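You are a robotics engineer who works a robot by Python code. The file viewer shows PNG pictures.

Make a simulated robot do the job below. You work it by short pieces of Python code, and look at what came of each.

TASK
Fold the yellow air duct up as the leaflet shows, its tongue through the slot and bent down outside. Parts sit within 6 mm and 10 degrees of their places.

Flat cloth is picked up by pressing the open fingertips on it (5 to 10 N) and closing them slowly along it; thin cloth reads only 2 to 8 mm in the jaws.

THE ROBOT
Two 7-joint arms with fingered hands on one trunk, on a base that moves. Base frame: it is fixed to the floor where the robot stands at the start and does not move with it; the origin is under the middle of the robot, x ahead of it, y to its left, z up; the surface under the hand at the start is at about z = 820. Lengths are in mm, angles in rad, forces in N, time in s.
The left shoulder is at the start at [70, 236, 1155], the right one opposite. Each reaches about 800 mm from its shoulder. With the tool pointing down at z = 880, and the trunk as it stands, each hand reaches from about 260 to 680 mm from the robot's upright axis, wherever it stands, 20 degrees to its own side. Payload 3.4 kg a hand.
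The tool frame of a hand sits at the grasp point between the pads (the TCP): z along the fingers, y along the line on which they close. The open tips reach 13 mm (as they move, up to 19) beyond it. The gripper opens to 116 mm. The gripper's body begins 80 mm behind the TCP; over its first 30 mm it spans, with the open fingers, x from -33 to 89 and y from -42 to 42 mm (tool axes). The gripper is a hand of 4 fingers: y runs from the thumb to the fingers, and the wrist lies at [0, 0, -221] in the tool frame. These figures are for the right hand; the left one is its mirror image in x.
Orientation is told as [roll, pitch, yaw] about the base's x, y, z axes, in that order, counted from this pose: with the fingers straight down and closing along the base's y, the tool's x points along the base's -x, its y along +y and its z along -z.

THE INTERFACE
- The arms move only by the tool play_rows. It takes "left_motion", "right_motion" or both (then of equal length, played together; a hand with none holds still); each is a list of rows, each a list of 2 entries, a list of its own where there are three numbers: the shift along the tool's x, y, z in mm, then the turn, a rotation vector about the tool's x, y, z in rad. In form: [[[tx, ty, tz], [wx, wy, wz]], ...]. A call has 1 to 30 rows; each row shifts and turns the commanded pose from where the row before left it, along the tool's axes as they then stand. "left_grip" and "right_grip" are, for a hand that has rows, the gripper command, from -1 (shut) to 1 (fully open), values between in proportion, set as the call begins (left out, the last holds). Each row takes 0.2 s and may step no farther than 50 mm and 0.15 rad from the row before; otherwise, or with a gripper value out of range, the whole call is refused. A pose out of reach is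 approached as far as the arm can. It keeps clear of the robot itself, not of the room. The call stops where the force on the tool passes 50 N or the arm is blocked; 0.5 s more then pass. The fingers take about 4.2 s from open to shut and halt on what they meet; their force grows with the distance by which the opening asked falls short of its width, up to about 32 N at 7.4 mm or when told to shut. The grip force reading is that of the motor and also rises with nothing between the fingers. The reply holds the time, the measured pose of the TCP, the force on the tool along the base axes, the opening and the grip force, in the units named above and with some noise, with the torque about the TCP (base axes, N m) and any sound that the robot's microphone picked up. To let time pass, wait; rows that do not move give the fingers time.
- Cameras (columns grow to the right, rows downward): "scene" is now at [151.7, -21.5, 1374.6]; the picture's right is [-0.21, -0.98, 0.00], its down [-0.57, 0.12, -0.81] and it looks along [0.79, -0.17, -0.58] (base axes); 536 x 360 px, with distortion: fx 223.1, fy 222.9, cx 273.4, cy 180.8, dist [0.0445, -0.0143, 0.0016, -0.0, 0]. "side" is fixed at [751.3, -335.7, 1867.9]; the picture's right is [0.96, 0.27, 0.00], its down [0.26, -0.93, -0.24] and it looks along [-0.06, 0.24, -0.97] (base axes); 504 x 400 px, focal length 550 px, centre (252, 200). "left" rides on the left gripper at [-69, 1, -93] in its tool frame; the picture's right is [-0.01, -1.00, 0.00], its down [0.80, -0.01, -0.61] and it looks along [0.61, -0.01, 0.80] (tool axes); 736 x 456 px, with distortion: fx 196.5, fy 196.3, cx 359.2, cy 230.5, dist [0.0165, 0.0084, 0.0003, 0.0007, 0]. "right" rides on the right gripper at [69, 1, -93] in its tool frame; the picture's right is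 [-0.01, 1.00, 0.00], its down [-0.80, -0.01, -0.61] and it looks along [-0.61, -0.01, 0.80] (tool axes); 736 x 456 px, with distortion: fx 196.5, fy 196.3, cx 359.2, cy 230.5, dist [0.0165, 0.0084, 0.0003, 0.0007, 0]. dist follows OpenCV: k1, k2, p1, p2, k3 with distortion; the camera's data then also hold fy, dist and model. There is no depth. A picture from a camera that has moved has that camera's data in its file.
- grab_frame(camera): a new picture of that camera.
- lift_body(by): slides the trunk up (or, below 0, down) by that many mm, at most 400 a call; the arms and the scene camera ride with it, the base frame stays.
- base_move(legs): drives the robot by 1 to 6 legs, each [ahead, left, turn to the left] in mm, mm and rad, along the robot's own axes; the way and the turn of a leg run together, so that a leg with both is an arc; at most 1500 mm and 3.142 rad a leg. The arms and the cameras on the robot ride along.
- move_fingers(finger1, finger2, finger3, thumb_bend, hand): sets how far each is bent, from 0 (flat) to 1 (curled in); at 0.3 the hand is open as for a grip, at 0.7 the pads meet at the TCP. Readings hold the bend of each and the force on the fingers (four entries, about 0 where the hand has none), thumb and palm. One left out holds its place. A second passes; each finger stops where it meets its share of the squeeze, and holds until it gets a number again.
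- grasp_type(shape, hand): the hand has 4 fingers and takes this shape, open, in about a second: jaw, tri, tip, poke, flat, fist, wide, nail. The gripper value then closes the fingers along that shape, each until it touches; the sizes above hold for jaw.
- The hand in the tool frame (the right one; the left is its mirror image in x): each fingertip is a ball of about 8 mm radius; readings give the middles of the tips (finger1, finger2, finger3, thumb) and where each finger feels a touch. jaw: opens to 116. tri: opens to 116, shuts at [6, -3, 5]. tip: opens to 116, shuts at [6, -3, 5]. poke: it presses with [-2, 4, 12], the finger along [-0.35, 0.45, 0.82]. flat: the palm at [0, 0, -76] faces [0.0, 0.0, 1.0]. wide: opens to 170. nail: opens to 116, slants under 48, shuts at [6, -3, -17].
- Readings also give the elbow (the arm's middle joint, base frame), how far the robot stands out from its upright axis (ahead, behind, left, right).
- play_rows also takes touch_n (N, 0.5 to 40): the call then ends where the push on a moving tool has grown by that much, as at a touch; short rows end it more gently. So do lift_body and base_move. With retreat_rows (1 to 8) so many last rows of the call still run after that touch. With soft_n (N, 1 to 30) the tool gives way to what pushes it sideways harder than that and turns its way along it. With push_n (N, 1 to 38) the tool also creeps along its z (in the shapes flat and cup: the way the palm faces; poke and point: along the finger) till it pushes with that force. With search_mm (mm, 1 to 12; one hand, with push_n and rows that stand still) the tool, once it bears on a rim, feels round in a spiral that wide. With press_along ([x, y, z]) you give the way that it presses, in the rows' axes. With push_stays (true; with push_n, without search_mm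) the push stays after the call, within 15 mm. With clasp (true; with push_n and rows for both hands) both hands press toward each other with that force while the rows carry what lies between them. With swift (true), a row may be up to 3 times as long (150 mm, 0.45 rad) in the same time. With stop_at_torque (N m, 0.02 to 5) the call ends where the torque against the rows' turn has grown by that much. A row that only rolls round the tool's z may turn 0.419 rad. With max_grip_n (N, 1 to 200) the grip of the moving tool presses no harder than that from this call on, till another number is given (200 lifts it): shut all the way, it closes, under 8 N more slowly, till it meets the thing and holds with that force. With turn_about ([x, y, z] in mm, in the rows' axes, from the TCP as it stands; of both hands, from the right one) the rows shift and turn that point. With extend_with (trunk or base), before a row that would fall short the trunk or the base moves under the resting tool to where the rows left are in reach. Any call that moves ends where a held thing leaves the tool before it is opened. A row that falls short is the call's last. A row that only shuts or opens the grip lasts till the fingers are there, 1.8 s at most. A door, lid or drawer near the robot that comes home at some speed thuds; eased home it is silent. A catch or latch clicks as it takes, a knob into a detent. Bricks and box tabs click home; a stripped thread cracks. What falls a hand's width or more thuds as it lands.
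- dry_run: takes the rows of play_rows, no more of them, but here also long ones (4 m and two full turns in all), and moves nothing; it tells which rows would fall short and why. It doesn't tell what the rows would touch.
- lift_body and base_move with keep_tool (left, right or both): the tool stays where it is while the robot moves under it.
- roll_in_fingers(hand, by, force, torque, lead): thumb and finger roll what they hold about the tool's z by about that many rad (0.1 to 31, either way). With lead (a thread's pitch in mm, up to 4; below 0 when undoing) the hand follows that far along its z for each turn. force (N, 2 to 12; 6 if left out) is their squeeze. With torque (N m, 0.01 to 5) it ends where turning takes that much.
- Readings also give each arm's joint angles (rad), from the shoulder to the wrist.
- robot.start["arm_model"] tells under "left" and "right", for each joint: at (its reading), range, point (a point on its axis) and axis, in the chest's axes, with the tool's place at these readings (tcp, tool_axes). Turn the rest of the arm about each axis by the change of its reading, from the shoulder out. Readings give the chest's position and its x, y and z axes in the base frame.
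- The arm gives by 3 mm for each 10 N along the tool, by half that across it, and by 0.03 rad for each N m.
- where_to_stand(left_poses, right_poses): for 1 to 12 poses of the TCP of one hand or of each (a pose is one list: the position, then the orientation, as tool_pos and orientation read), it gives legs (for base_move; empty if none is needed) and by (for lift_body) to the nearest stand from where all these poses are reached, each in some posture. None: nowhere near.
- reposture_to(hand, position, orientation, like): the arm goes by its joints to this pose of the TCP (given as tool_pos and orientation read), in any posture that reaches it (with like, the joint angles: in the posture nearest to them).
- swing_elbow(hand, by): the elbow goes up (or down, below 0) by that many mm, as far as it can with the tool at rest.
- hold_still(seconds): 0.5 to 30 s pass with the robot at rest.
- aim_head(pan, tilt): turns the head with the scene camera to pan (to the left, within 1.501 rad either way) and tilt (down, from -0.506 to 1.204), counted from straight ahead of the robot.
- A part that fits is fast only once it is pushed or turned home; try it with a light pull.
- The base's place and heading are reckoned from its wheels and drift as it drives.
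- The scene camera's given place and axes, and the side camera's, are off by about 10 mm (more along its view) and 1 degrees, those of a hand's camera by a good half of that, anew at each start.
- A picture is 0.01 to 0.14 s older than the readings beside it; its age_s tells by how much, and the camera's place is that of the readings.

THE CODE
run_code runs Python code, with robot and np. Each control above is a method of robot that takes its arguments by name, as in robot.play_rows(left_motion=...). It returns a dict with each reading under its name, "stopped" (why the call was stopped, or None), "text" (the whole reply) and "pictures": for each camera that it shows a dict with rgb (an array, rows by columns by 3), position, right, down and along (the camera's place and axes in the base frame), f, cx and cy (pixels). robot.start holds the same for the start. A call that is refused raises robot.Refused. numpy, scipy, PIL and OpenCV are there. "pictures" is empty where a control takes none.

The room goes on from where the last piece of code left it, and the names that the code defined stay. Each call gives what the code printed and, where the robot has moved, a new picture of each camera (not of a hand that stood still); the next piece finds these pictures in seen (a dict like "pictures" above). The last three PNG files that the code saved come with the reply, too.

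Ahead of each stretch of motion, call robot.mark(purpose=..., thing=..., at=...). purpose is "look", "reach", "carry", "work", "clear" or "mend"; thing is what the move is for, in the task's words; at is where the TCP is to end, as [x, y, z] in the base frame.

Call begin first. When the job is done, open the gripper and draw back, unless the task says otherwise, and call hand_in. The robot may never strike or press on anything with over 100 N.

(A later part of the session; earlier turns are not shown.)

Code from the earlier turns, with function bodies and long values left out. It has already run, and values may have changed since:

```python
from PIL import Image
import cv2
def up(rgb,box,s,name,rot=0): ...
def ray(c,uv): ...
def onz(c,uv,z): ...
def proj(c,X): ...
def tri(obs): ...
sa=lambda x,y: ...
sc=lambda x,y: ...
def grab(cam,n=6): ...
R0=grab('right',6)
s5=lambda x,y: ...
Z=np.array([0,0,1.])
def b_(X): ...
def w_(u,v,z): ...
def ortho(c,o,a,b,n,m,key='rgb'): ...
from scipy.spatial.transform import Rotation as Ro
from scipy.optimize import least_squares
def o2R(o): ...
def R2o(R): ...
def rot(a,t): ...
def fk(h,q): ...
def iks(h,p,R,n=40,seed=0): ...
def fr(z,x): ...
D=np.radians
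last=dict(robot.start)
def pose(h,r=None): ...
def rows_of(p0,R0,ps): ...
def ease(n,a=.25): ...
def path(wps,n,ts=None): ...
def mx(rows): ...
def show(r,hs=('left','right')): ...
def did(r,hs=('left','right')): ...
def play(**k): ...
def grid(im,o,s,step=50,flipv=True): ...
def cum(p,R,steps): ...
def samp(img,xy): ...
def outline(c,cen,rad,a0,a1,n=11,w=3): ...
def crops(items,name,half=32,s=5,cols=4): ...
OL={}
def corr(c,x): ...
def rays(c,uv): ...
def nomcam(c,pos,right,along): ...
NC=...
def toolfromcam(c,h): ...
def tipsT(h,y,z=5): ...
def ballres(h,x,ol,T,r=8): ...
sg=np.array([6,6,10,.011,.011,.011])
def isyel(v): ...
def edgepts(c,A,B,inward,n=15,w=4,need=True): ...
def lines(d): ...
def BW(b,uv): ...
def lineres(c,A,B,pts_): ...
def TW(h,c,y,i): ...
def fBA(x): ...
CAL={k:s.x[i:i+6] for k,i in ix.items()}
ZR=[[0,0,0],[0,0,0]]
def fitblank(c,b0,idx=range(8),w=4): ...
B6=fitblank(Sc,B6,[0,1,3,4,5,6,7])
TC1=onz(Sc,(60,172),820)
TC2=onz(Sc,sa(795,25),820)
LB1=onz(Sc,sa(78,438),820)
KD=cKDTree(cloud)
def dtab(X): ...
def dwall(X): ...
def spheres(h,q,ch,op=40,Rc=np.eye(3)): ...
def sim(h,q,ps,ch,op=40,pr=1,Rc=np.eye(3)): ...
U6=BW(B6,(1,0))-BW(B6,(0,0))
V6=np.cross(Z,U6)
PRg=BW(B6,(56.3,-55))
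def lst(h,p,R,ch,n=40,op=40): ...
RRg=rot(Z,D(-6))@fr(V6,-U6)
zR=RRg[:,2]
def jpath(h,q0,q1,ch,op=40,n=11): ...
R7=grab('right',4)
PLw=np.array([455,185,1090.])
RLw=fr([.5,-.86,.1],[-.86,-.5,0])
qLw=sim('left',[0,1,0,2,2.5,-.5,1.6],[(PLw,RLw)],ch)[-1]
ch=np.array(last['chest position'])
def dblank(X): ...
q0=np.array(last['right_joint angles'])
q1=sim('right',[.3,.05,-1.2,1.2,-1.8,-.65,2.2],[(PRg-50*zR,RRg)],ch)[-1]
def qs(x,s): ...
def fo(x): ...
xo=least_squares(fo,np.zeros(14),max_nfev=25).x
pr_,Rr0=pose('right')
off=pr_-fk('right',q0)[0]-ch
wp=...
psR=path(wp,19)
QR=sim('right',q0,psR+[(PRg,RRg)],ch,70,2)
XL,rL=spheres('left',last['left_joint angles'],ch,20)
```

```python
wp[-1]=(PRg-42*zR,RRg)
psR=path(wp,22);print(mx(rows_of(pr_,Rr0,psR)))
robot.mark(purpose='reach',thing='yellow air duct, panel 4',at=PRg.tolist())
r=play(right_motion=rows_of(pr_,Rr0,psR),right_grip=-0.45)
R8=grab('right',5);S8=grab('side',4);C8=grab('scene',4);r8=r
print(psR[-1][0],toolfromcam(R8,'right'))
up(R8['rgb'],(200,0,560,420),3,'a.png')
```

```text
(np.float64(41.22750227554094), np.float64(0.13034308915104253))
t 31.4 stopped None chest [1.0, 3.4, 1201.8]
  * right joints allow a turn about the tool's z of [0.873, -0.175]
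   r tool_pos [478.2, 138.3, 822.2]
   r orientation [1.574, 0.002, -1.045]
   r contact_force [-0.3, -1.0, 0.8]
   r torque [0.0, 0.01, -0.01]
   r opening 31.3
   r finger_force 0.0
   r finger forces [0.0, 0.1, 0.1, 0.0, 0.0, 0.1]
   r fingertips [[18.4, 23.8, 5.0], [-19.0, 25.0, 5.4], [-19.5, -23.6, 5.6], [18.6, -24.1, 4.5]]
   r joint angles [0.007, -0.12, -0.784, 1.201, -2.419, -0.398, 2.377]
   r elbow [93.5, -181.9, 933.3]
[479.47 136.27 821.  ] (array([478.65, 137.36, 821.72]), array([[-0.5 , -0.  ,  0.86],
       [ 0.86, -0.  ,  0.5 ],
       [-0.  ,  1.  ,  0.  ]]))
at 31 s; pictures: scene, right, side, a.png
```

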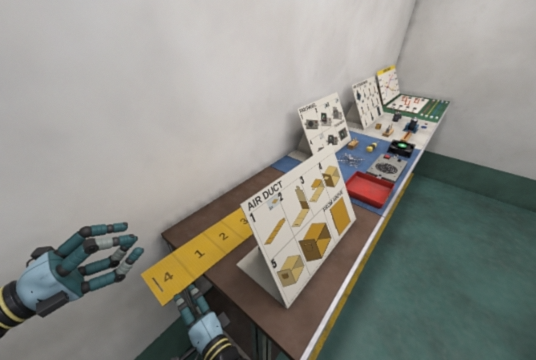

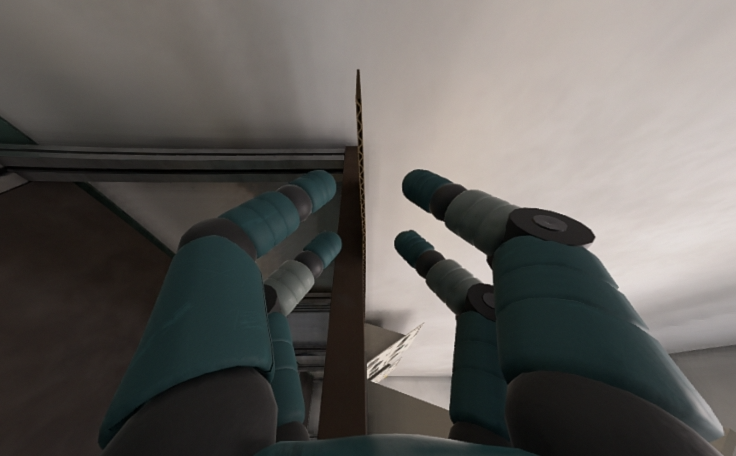

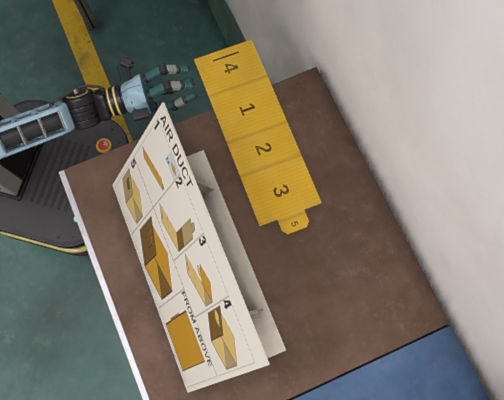

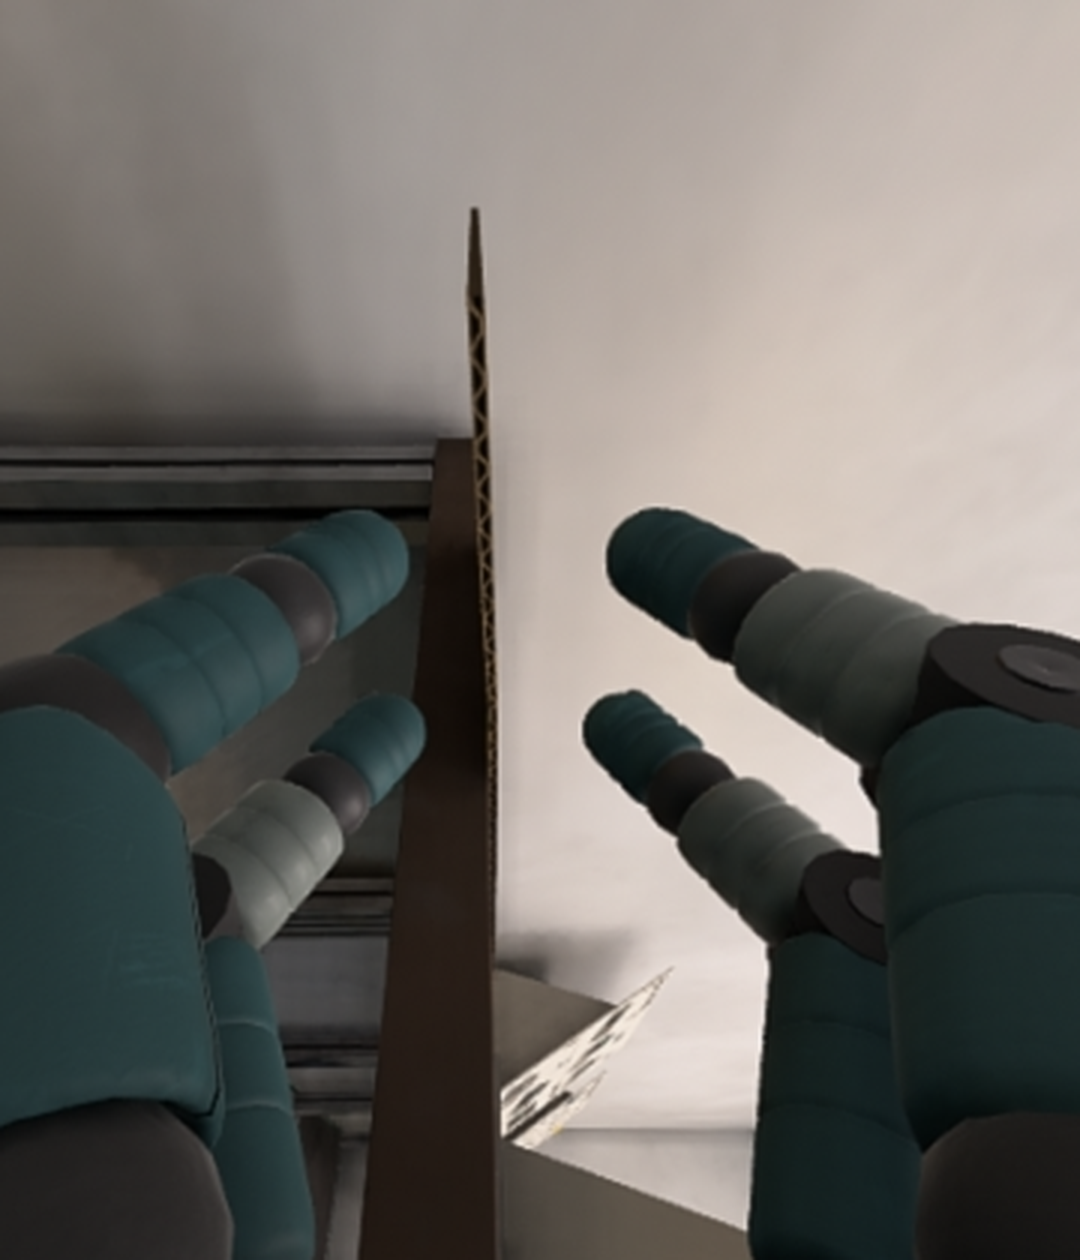

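```python
OL['R8']=[outline(R8,(320.5,185),15,-20,90),outline(R8,(329.5,243),12,-20,90),outline(R8,(406,242.5),12,105,210),outline(R8,(417,184.5),15.3,100,210)]
R8n=R8
def fR(x):
    c0,c7,c8=corr(R0,x),corr(R7,x),corr(R8,x)
    return np.r_[ballres('right',x,OL['R0'][::-1],tipsT('right',66))/.3,ballres('right',x,OL['R8'][::-1],tipsT('right',23.85))/.3,x/sg,(proj(c0,TC1)[0]-(428,50))/2,(proj(c7,TC1)[0]-(417,55))/2,(proj(c0,LB1)[0]-(412,161))/2,(proj(c8,TC2)[0,1]-145.7)/1.5]
sR=least_squares(fR,CAL['right'],loss='soft_l1');np.set_printoptions(precision=3);print(CAL['right'],sR.x,sR.fun[:88].std(),sR.fun[-7:]);CAL['right']=sR.x;np.set_printoptions(precision=2)
print('cam in tool',corr(NC['right'],CAL['right'])['position'],corr(NC['left'],CAL['left'])['position'])
c=corr(R8,CAL['right']);print(c['position'])
o=BW(B6,(-10,-65.8));o[2]=835
im=ortho(c,o,.2*U6,-.1*Z,1500,300,'rgbf');im=np.clip(255*(np.clip(im,0,255)/255)**.6,0,255).astype(np.uint8).copy()
for u in (0,56,93,120,205,281): cv2.line(im,((u+10)*5,0),((u+10)*5,40),(255,0,0))
for x in range(0,1500,30): cv2.circle(im,(x,150),1,(255,0,0))
Image.fromarray(im).save('a.png')
def gam(c,g=.6): return np.clip(255*(np.clip(c['rgbf'],0,255)/255)**g,0,255).astype(np.uint8)
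up(gam(R8),(335,60,385,160),12,'b.png')
for y in (72,80,90,96,100,105,110,120): print(y,R8['rgbf'][y,351:367,2].round())
print(proj(c,[BW(B6,(0,-65.8)),BW(B6,(0,65.8)),TC2]),(BW(B6,(0,-65.8))-c['position'])@c['along'])
```

```text
[-4.885 -0.349 13.082 -0.022  0.003  0.001] [-5.089 -0.17  13.036 -0.021  0.004  0.002] 0.6294996004556571 [-0.075 -2.449 -0.499 -2.781  0.021 -3.347 -0.242]
cam in tool [ 61.48  -4.58 -82.84] [-56.52  -5.08 -85.73]
[376.15 148.8  816.77]
72 [151. 152. 152. 153. 155. 125.  41.  21.  73. 146. 157. 155. 155. 156. 156. 156.]
80 [150. 151. 151. 153. 152.  78.  26.  18.  44. 130. 159. 156. 156. 157. 156. 156.]
90 [152. 150. 151. 153. 138.  52.  21.  21.  20.  58. 158. 156. 153. 154. 155. 155.]
96 [150. 150. 151. 151. 102.  40.  21.  22.  21.  47. 130. 156. 155. 155. 156. 156.]
100 [150. 150. 151. 150. 106.  57.  27.   2.   0.  27.  98. 157. 156. 156. 156. 156.]
105 [152. 152. 152. 154. 140.  54.   6.  26.  46.  45.  75. 154. 157. 156. 156. 157.]
110 [151. 151. 152. 155. 153.  65.  13.   0.  14.  55.  75. 149. 157. 157. 157. 157.]
120 [147. 147. 149. 150. 148. 112.  65.  45.  16.   0.  46. 137. 157. 158. 158. 159.]
[[368.16  95.07]
 [362.54  63.57]
 [360.08 145.34]] 89.67905005805737
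at 31 s; pictures: a.png, b.png
```

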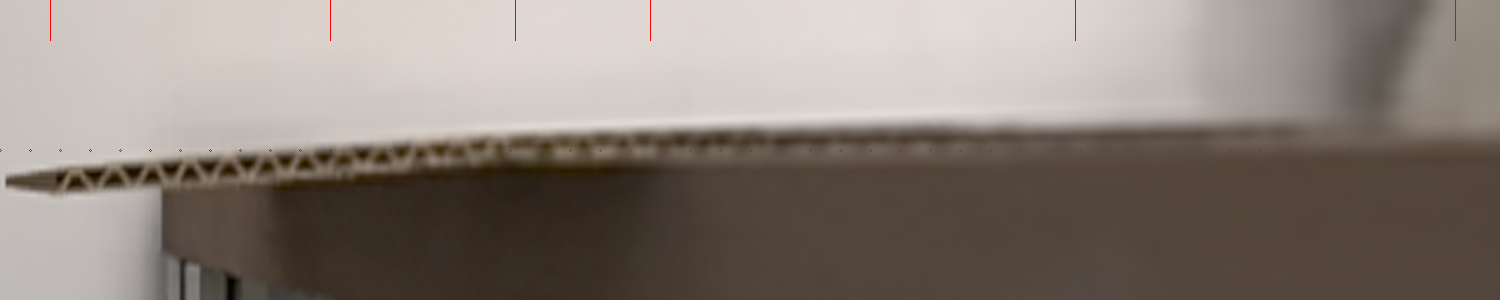

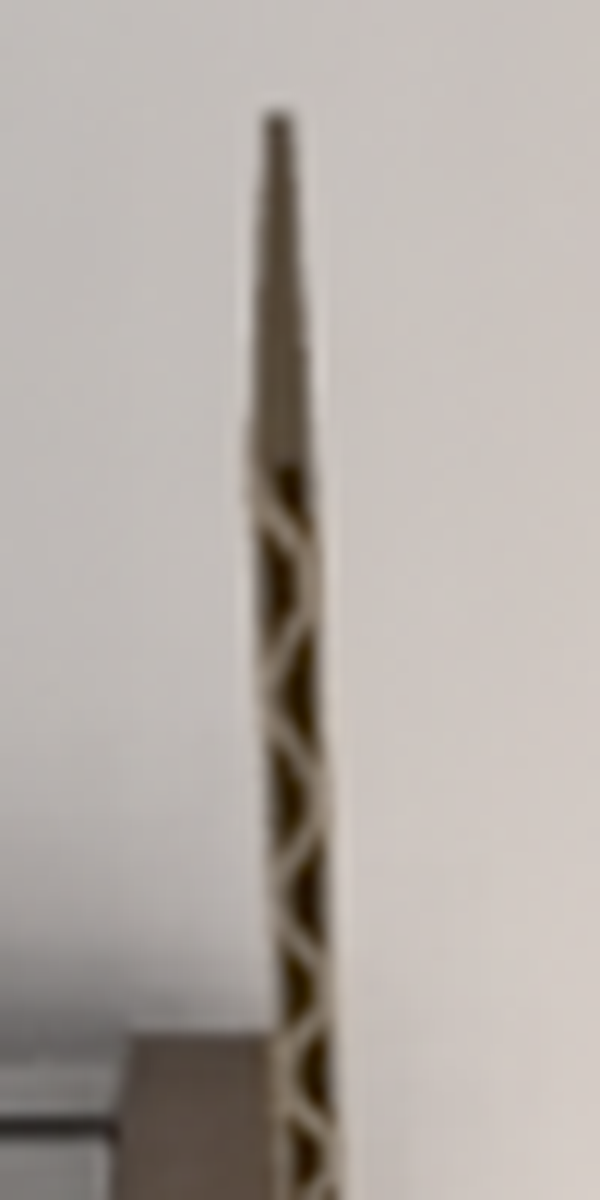

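```python
pr_,Rr_=toolfromcam(R8,'right');PRg[2]=819.6
ps=path([(pr_,RRg),(PRg,RRg)],5)
r=play(right_motion=rows_of(pr_,RRg,ps),right_grip=-0.72)
R9=grab('right',4)
r=play(right_motion=[ZR]*4,right_grip=-1,max_grip_n=22)
R10=grab('right',5);S10=grab('side',4);C10=grab('scene',4);r10=r
up(gam(R10),(250,20,490,420),3.2,'a.png')
```

```text
t 33.4 stopped None chest [2.0, 1.9, 1201.2]
  * right joints allow a turn about the tool's z of [0.698, 0.0]
   r tool_pos [515.5, 156.3, 820.4]
   r orientation [1.575, 0.002, -1.045]
   r contact_force [0.0, -0.4, -0.7]
   r torque [0.03, -0.01, 0.0]
   r opening 17.8
   r finger_force 0.0
   r finger forces [0.0, 0.1, 0.1, 0.1, 0.0, 0.1]
   r fingertips [[19.2, 15.6, 4.7], [-18.7, 15.4, 4.4], [-18.5, -16.2, 3.8], [19.2, -16.3, 4.8]]
   r joint angles [0.304, -0.105, -1.072, 0.983, -1.95, -0.569, 2.26]
   r elbow [161.5, -183.4, 952.7]
t 35.1 stopped None chest [1.9, 1.8, 1201.2]
  * left_mean force [0.2, 0.09, -0.03]
  * right_mean force [0.16, -0.04, 0.1]
  * right_touch [[19.4, 1.2, 3.9], [-18.9, 1.9, 4.0], [-19.1, -0.6, 3.9], [19.2, -1.3, 4.1]]
  * right joints allow a turn about the tool's z of [0.698, 0.0]
   r tool_pos [515.7, 156.4, 820.5]
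   r orientation [1.574, 0.001, -1.045]
   r contact_force [-0.2, 0.0, 0.5]
   r torque [-0.04, -0.04, 0.0]
   r opening 0.1
   r finger_force 21.6
   r finger forces [19.9, 19.3, 18.4, 0.1, 20.5, 0.0]
   r fingertips [[19.4, 6.3, 3.7], [-18.9, 7.5, 4.4], [-19.2, -5.3, 4.0], [18.7, -5.9, 4.1]]
   r joint angles [0.305, -0.103, -1.073, 0.983, -1.948, -0.565, 2.258]
   r elbow [161.5, -183.4, 952.7]
at 35 s; pictures: scene, right, side, a.png
```

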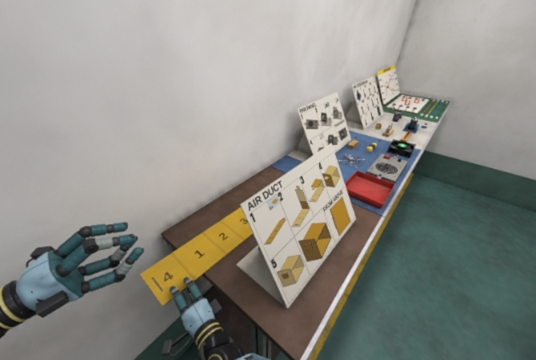

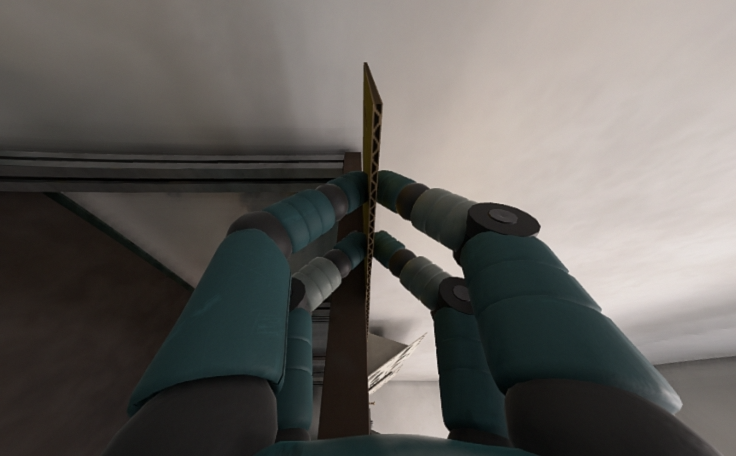

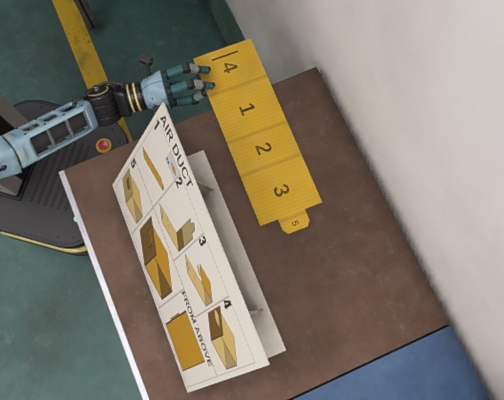

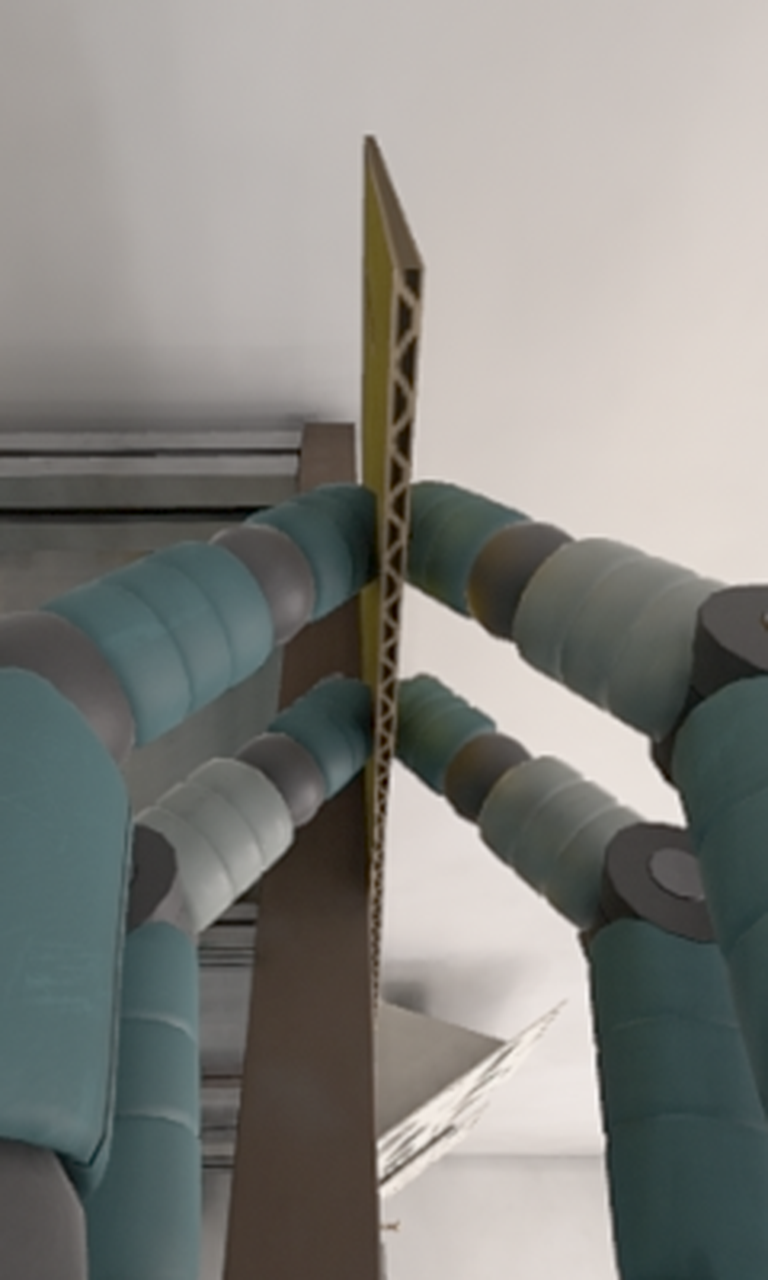

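```python
robot.mark(purpose='carry',thing='yellow air duct blank, up over the leaflet',at=[300,-56,1230])
r=did(robot.lift_body(by=130),['right'])
R11=grab('right',5);S11=grab('side',4);C11=grab('scene',4);L11=grab('left',4);r11=r
up(gam(R11),(250,20,490,420),3.2,'a.png')
```

```text
t 37.4 stopped None chest [3.1, 3.4, 1332.0]
  * right_touch [[19.7, 1.3, 3.7], [-19.6, 1.9, 3.6], [-18.9, -1.0, 4.3], [19.9, -1.3, 4.0]]
   r tool_pos [516.2, 157.0, 949.6]
   r orientation [1.574, 0.002, -1.045]
   r contact_force [-0.3, 0.5, 0.0]
   r torque [0.04, 0.06, 0.02]
   r opening 0.2
   r finger_force 22.4
   r finger forces [20.6, 19.2, 19.8, 0.0, 20.3, 0.0]
   r fingertips [[19.4, 6.3, 3.7], [-18.9, 7.5, 4.4], [-19.2, -5.3, 4.0], [19.6, -6.1, 3.0]]
   r joint angles [0.309, -0.105, -1.079, 0.976, -1.944, -0.571, 2.265]
   r elbow [164.1, -182.7, 1076.0]
at 37 s; pictures: scene, right, left, side, a.png
```

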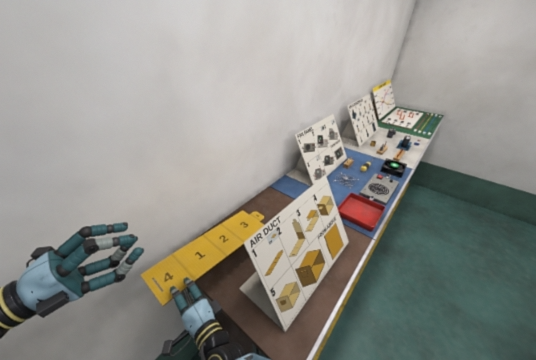

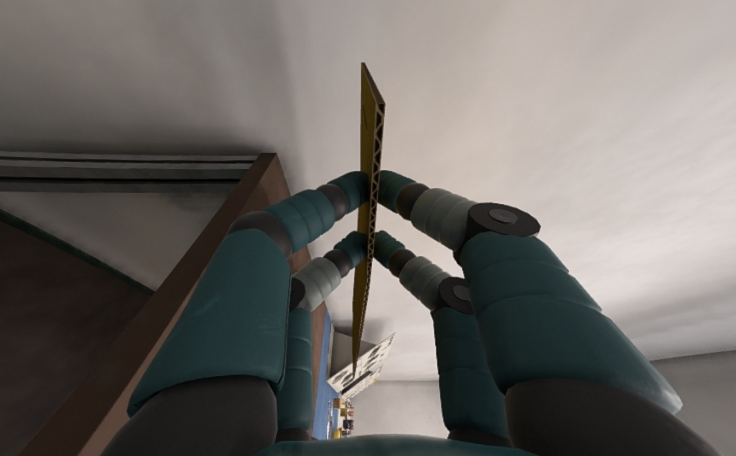

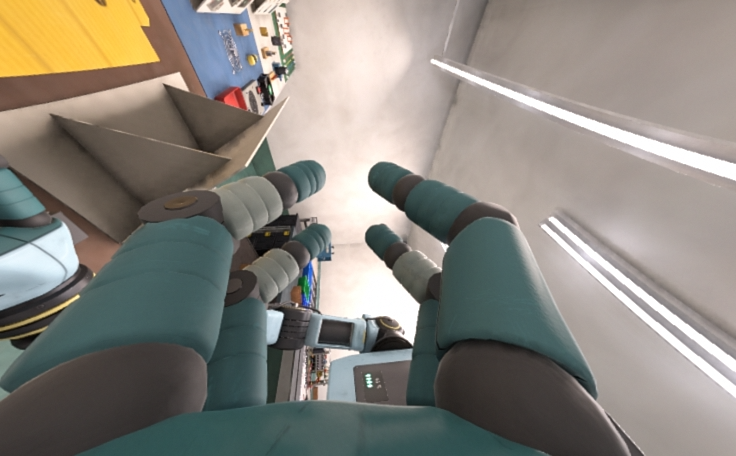

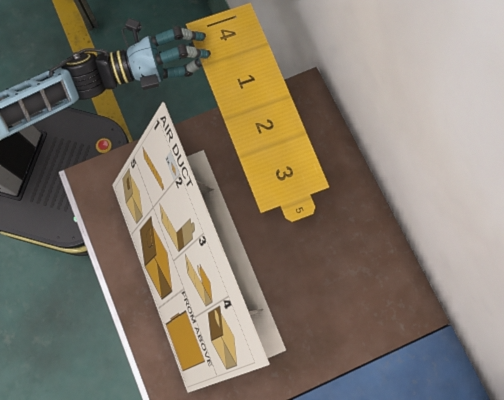

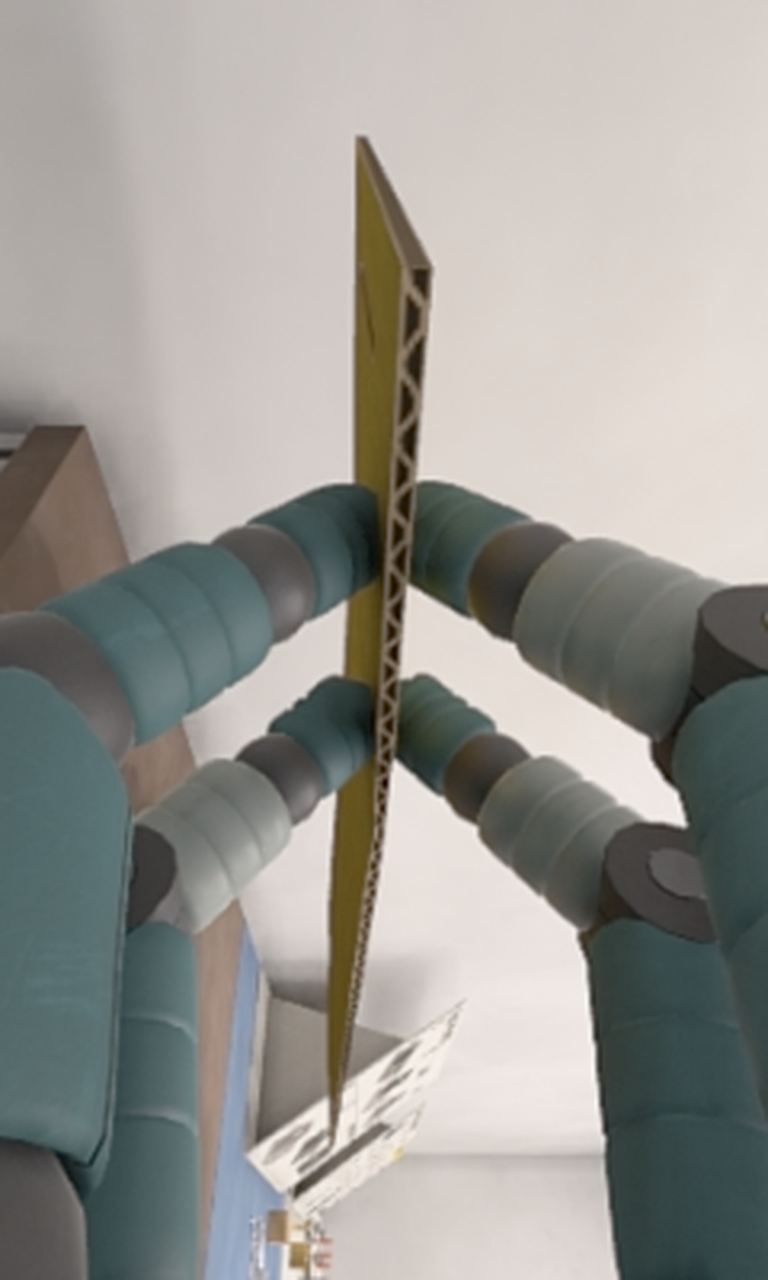

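```python
r=did(robot.lift_body(by=90),[])
ch=np.array(last['chest position'])
# blank frame in the right tool frame
pg,Rg=toolfromcam(R10,'right');ob=BW(B6,(0,0));ob[2]=pg[2]
TB_p=Rg.T@(ob-pg);TB_R=Rg.T@np.stack([U6,V6,Z],1)
bp=np.array([(u,v,-max(0,u-56)*.065) for u in np.linspace(0,424,22) for v in np.linspace(-66,66,7)])
X_,Y_=np.eye(3)[:2]
PRf=np.array([305,-56,1215.]);RRf=rot(Z,D(-6))@fr(Y_,-X_)
q0=np.array(last['right_joint angles']);q1=sim('right',[.6,1.15,-1.3,2.1,-.2,.8,1.1],[(PRf,RRf)],ch)[-1]
pr_,Rr0=pose('right');pl,Rl0=pose('left')
Rz=lambda a,R: rot(Z,D(a))@R
wp=[(pr_,Rr0),(np.array([500,150,1140.]),Rz(3,Rr0)),(np.array([430,85,1190.]),Rz(22,Rr0)),(PRf,RRf)]
n=26
psR=path(wp,20,ts=np.array([0,.27,.58,1]));psR+=[psR[-1]]*(n-20)
PLp=np.array([572,112,1200.]);RLp=fr(-Y_,X_)
wl=[(pl,Rl0),(np.array([505,185,1310.]),fr([.3,-.95,.05],Z)),(PLp,RLp)]
psL=path(wl,n,ts=np.array([0,.5,1]))
print(mx(rows_of(pr_,Rr0,psR)),mx(rows_of(pl,Rl0,psL)))
QR=sim('right',q0,psR,ch,0,3);QL=sim('left',last['left_joint angles'],psL,ch,40,3)
for (p,R),qr,ql in zip(psR,QR,QL):
    Xb=p+(TB_p+bp@TB_R.T)@R.T;XL,rL=spheres('left',ql,ch,40);XR,rR=spheres('right',qr,ch,0)
    print(int(KD.query(Xb)[0].min()),int(dwall(Xb).min()),int((np.linalg.norm(Xb[:,None]-XL,axis=2)-rL).min()),int((np.linalg.norm(XR[:,None]-XL,axis=2)-rL-rR[:,None]).min()),end=' | ')
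print(robot.dry_run(right_motion=rows_of(pr_,Rr0,psR+[(PRf+[57,0,37],rot(Y_,D(92))@RRf)]),left_motion=rows_of(pl,Rl0,psL+psL[-1:]))['text'])
```

```text
t 39.2 stopped None chest [3.1, 3.5, 1420.9]
  * right_touch [[19.0, 2.3, 3.5], [-19.6, 2.3, 4.2], [-19.1, -0.1, 3.8], [18.6, -1.5, 4.2]]
0 [ 0.44  1.36 -1.2   2.26 -0.01  0.6   0.82] err 0.000 elb [ 116. -494. 1349.] tab 330 leaf 212 wall 503
(np.float64(30.593880986940288), np.float64(0.08859727945486123)) (np.float64(19.300495063322735), np.float64(0.16501676093159495))
0 [ 0.3  -0.1  -1.07  0.99 -1.93 -0.56  2.25] err 0.000 elb [ 164. -181. 1168.] tab 173 leaf 108 wall 214
3 [ 0.19 -0.07 -0.94  1.25 -1.81 -0.41  1.96] err 0.000 elb [ 139. -190. 1159.] tab 216 leaf 108 wall 218
6 [ 0.02 -0.08 -0.78  1.58 -1.22 -0.19  1.17] err 0.000 elb [  97. -191. 1151.] tab 275 leaf 118 wall 237
9 [ 0.19  0.38 -0.99  1.93 -0.71 -0.27  1.07] err 0.000 elb [ 136. -311. 1166.] tab 307 leaf 114 wall 297
12 [ 0.25  0.77 -1.01  2.15 -0.53 -0.03  1.14] err 0.000 elb [ 138. -406. 1219.] tab 324 leaf 132 wall 369
15 [ 0.1   1.09 -0.81  2.26 -0.42  0.38  1.15] err 0.000 elb [ 104. -465. 1278.] tab 335 leaf 180 wall 451
18 [-0.04  1.25 -0.68  2.26 -0.31  0.61  1.07] err 0.000 elb [  89. -486. 1317.] tab 337 leaf 213 wall 500
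21 [-0.04  1.26 -0.67  2.26 -0.3   0.63  1.06] err 0.000 elb [  88. -487. 1320.] tab 338 leaf 216 wall 503
24 [-0.04  1.26 -0.67  2.26 -0.3   0.63  1.06] err 0.000 elb [  88. -487. 1320.] tab 338 leaf 216 wall 503
25 [-0.04  1.26 -0.67  2.26 -0.3   0.63  1.06] err 0.000 elb [  88. -487. 1320.] tab 338 leaf 216 wall 503
0 [-0.31  1.33 -0.02  2.11  0.07  0.58 -2.03] err 0.000 elb [  77.  505. 1349.] tab 449 leaf 274 wall 152
3 [-0.19  1.38 -0.15  2.08  0.12  0.6  -1.86] err 0.000 elb [  87.  508. 1362.] tab 447 leaf 275 wall 148
6 [ 0.14  1.37 -0.43  1.99  0.02  0.67 -1.32] err 0.000 elb [ 105.  505. 1359.] tab 447 leaf 269 wall 143
9 [ 0.4   1.29 -0.64  1.86 -0.09  0.77 -0.73] err 0.000 elb [ 127.  498. 1345.] tab 437 leaf 267 wall 116
12 [ 0.6   1.22 -0.79  1.73 -0.16  0.87 -0.18] err 0.000 elb [ 151.  489. 1339.] tab 429 leaf 272 wall 91
15 [ 0.79  1.11 -0.96  1.57 -0.23  0.97  0.35] err 0.000 elb [ 182.  475. 1334.] tab 424 leaf 254 wall 67
18 [ 0.94  0.94 -1.12  1.33 -0.28  1.1   0.8 ] err 0.000 elb [ 225.  445. 1323.] tab 381 leaf 209 wall 47
21 [ 1.01  0.71 -1.24  1.01 -0.27  1.27  1.11] err 0.000 elb [ 266.  398. 1311.] tab 337 leaf 166 wall 32
24 [ 1.04  0.57 -1.28  0.78 -0.25  1.38  1.24] err 0.000 elb [ 286.  364. 1304.] tab 316 leaf 147 wall 26
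25 [ 1.04  0.56 -1.28  0.77 -0.25  1.39  1.24] err 0.000 elb [ 287.  361. 1304.] tab 315 leaf 145 wall 26
70 109 201 156 | 73 109 191 147 | 75 110 176 132 | 77 113 155 114 | 79 117 132 93 | 83 124 112 77 | 92 125 97 68 | 95 120 85 68 | 96 116 63 77 | 97 113 52 89 | 99 111 58 103 | 102 109 72 121 | 105 110 82 142 | 108 116 92 164 | 111 126 100 188 | 112 139 104 211 | 113 151 98 230 | 113 161 88 244 | 112 167 77 252 | 112 169 64 254 | 112 169 53 254 | 112 169 46 255 | 112 169 41 256 | 112 169 39 257 | 112 169 38 258 | 112 169 38 259 | every row is in reach
left fingertips at the last pose, as now bent (base frame): [[552.0, 106.0, 1217.0], [590.0, 106.0, 1216.0], [590.0, 106.0, 1181.0], [552.0, 106.0, 1181.0]]
right fingertips at the last pose, as now bent (base frame): [[370.0, -51.0, 1272.0], [369.0, -55.0, 1234.0], [356.0, -55.0, 1234.0], [357.0, -51.0, 1272.0]]
at 39 s; pictures: scene, right, left, side
```

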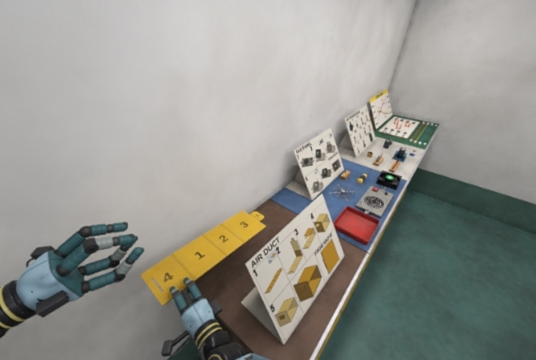

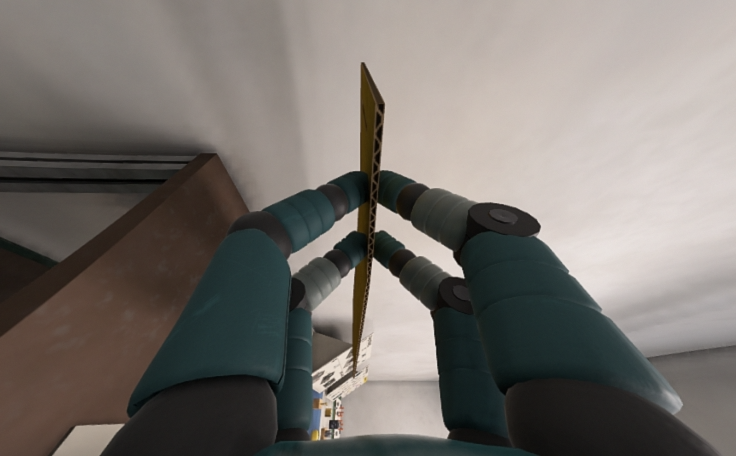

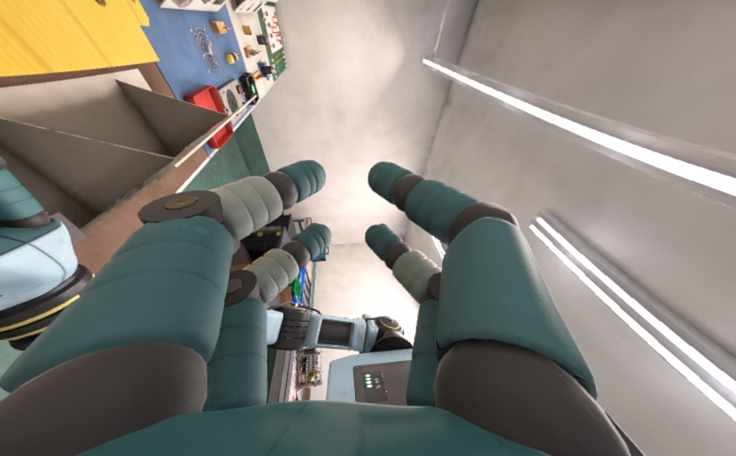

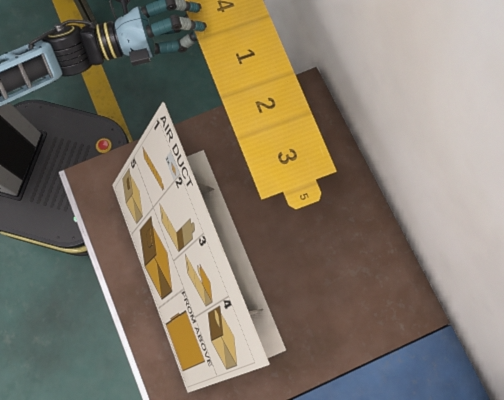

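```python
PRf=np.array([295,-92,1215.]);PLp=np.array([562,70,1199.])
wp=[(pr_,Rr0),(np.array([500,148,1140.]),Rz(3,Rr0)),(np.array([428,72,1190.]),Rz(22,Rr0)),(PRf,RRf)]
n=29
psR=path(wp,21,ts=np.array([0,.26,.57,1]));psR+=[psR[-1]]*(n-21)
wl=[(pl,Rl0),(np.array([503,165,1305.]),fr([.27,-.96,.05],Z)),(PLp,RLp)]
psL=path(wl,n,ts=np.array([0,.5,1]))
print(mx(rows_of(pr_,Rr0,psR)),mx(rows_of(pl,Rl0,psL)))
QR=sim('right',q0,psR,ch,0,0);QL=sim('left',last['left_joint angles'],psL,ch,40,14);o=[]
for (p,R),qr,ql in zip(psR,QR,QL):
    Xb=p+(TB_p+bp@TB_R.T)@R.T;XL,rL=spheres('left',ql,ch,40);XR,rR=spheres('right',qr,ch,0)
    o.append((KD.query(Xb)[0].min(),dwall(Xb).min(),(np.linalg.norm(Xb[:,None]-XL,axis=2)-rL).min(),(np.linalg.norm(XR[:,None]-XL,axis=2)-rL-rR[:,None]).min()))
print(np.min(o,0))
t=robot.dry_run(right_motion=rows_of(pr_,Rr0,psR+[(PRf+[150,0,37],rot(Y_,D(92))@RRf)]),left_motion=rows_of(pl,Rl0,psL+psL[-1:]))['text'];print(t)
if t.startswith('every') and np.min(o)>28:
    robot.mark(purpose='carry',thing='yellow air duct blank, to be folded between both hands',at=PRf.tolist())
    r=play(right_motion=rows_of(pr_,Rr0,psR),left_motion=rows_of(pl,Rl0,psL),left_grip=-0.5)
    def snap(n=4): return {'r':dict(last),**{k:grab(k,n) for k in ('left','right','scene','side')}}
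    F12=snap()
```

```text
(np.float64(32.34130368875857), np.float64(0.08349570846445349)) (np.float64(17.159008370755938), np.float64(0.14859061988007513))
0 [-0.31  1.33 -0.02  2.11  0.07  0.58 -2.03] err 0.000 elb [  77.  505. 1349.] tab 449 leaf 274 wall 152
14 [ 0.67  1.16 -0.86  1.72 -0.19  0.87 -0.09] err 0.000 elb [ 164.  482. 1332.] tab 417 leaf 256 wall 96
28 [ 1.03  0.57 -1.34  0.92 -0.21  1.24  1.24] err 0.000 elb [ 284.  364. 1302.] tab 314 leaf 111 wall 60
[ 70.7  109.3   34.07  67.53]
every row is in reach
left fingertips at the last pose, as now bent (base frame): [[542.0, 65.0, 1217.0], [580.0, 65.0, 1216.0], [580.0, 65.0, 1181.0], [542.0, 65.0, 1181.0]]
right fingertips at the last pose, as now bent (base frame): [[453.0, -87.0, 1272.0], [452.0, -91.0, 1234.0], [439.0, -91.0, 1234.0], [440.0, -87.0, 1272.0]]
t 46.3 stopped None chest [3.3, -0.4, 1421.4]
  * right_touch [[18.9, 1.9, 3.9], [-19.1, 2.6, 3.3], [-19.1, -1.0, 4.4], [19.2, -0.9, 3.8]]
  * left joints allow a turn about the tool's z of [4.538, -1.92]
  * right joints allow a turn about the tool's z of [2.094, -4.712]
   l tool_pos [560.1, 70.7, 1197.7]
   l orientation [1.569, 0.002, -3.134]
   l contact_force [-0.1, 0.0, 0.2]
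   l torque [0.0, 0.04, -0.04]
   l opening 28.1
   l finger_force 0.0
   l finger forces [0.0, 0.1, 0.0, 0.0, 0.0, 0.0]
   l fingertips [[-19.0, 23.6, 4.6], [18.8, 21.4, 4.2], [19.3, -22.3, 4.4], [-19.8, -22.9, 4.5]]
   l joint angles [1.004, 0.599, -1.285, 0.969, -0.25, 1.222, 1.25]
   l elbow [275.6, 367.8, 1298.9]
   r tool_pos [296.2, -92.3, 1217.0]
   r orientation [1.567, 0.006, -0.103]
   r contact_force [-0.6, 0.1, -0.1]
   r torque [-0.01, 0.0, -0.01]
   r opening 0.6
   r finger_force 21.5
   r finger forces [21.0, 20.0, 20.9, 0.0, 20.4, 0.0]
   r fingertips [[19.4, 6.3, 3.7], [-19.0, 6.5, 4.1], [-19.2, -5.3, 4.0], [19.4, -5.6, 4.3]]
   r joint angles [-0.342, 1.375, -0.398, 2.272, -0.171, 0.721, 0.944]
   r elbow [73.7, -501.5, 1354.6]
at 46 s; pictures: scene, right, left, side
```

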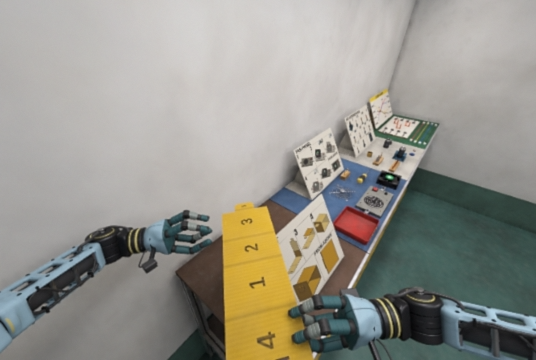

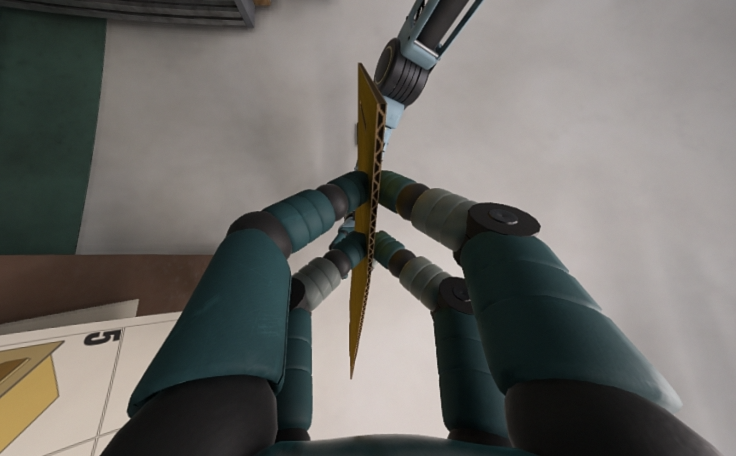

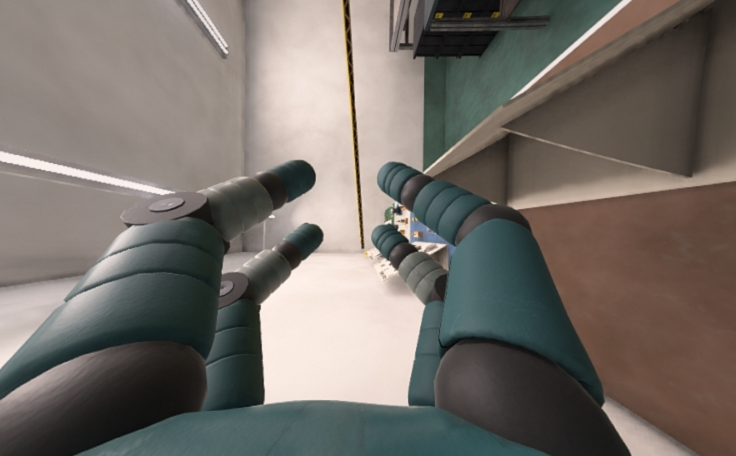

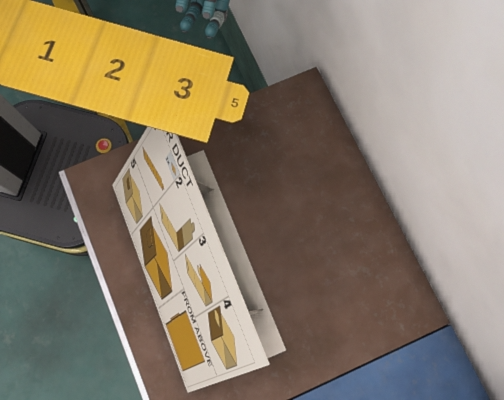

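```python
H_=[93.3,205.4,281.0,395.6];SH=389.7;TIP=424.0;HW=65.7;TWd=28.4;TH=2.55;SL=(16.5,20.7);HOFF=0.
def flat(an,u,w,k=None):
    if k is None: k=int(np.searchsorted(H_,u))
    p=np.array([u,w],float)
    for i in range(k-1,-1,-1):
        c_,s_=np.cos(an[i]),np.sin(an[i]);h=np.array([H_[i],HOFF]);d=p-h;p=h+[c_*d[0]-s_*d[1],s_*d[0]+c_*d[1]]
    return p
def MP(M,u,v,w=0,k=None):
    a=flat(M[2],u,w,k);return M[0]+M[1]@[a[0],v,a[1]]
def medges():
    E=[];bd=[0]+H_[:3]+[SH]
    for w in (-TH/2,TH/2):
        for k in range(4):
            for s in (-1,1): E.append(((bd[k],s*HW,w,k),(bd[k+1],s*HW,w,k)))
        E.append(((0,-HW,w,0),(0,HW,w,0)));E.append(((TIP,-20,w,4),(TIP,20,w,4)))
        for u in SL:E.append(((u,-29.5,w,0),(u,29.5,w,0)))
        for s in (-1,1): E+=[((SH,s*HW,w,3),(SH,s*TWd,w,3)),((SH,s*TWd,w,3),(H_[3],s*TWd,w,3)),((H_[3],s*TWd,w,4),(413.5,s*TWd,w,4)),((413.5,s*TWd,w,4),(TIP,s*20,w,4)),((SL[0],s*29.5,w,0),(SL[1],s*29.5,w,0))]
    for k in range(3):E.append(((H_[k],-HW,0,k),(H_[k],HW,0,k)))
    return E
def view(F,cam,box,s,M=None,g=.7,pts_=None,ticks=True):
    c=corr(F[cam],CAL[cam]);im=np.array(Image.fromarray(gam(c,g)).crop(box).resize((int((box[2]-box[0])*s),int((box[3]-box[1])*s)),Image.BICUBIC))
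    T=lambda p:np.round(((p+.5-box[:2])*s-.5)*16).astype(np.int32)
    if M is not None:
        for a,b in medges():
            A,B=MP(M,*a),MP(M,*b);X=A+np.linspace(0,1,max(3,int(np.linalg.norm(B-A)/4)))[:,None]*(B-A);Q=X-c['position'];ok=Q@c['along']>.45*np.linalg.norm(Q,axis=1)
            if ok.any():
                for p in T(proj(c,X[ok])): cv2.circle(im,tuple(int(x) for x in p),16,(255,0,255) if a[2]>0 else (0,120,255),-1,cv2.LINE_AA,4)
    if pts_ is not None:
        for p in T(np.array(pts_)): cv2.circle(im,tuple(int(x) for x in p),24,(255,0,0),-1,cv2.LINE_AA,4)
    return im
def sv(name,*ims):
    h=max(i.shape[0] for i in ims);Image.fromarray(np.hstack([np.pad(i,((0,h-i.shape[0]),(0,0),(0,0))) for i in ims])).save(name)
def tool(F,h):
    p,R=toolfromcam(F[h],h);return p,R
p,R=tool(F12,'right');Mr=R@TB_R@rot(Y_,D(1.))@rot(X_,D(-2));g4=np.array([56.3,-51,0])
M12=(p+R@(TB_p+TB_R@g4)-Mr@g4,Mr,D([-2.5,-1,-.4,0]))
sv('a.png',view(F12,'right',(330,50,410,220),8,M12),view(F12,'right',(330,220,410,390),8,M12))
sv('b.png',view(F12,'left',(320,0,400,140),8,M12),view(F12,'left',(320,140,400,280),8,M12))
sv('c.png',view(F12,'side',(0,0,270,160),3,M12),view(F12,'scene',(160,190,340,360),4,M12))
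```

```text
at 46 s; pictures: a.png, b.png, c.png
```

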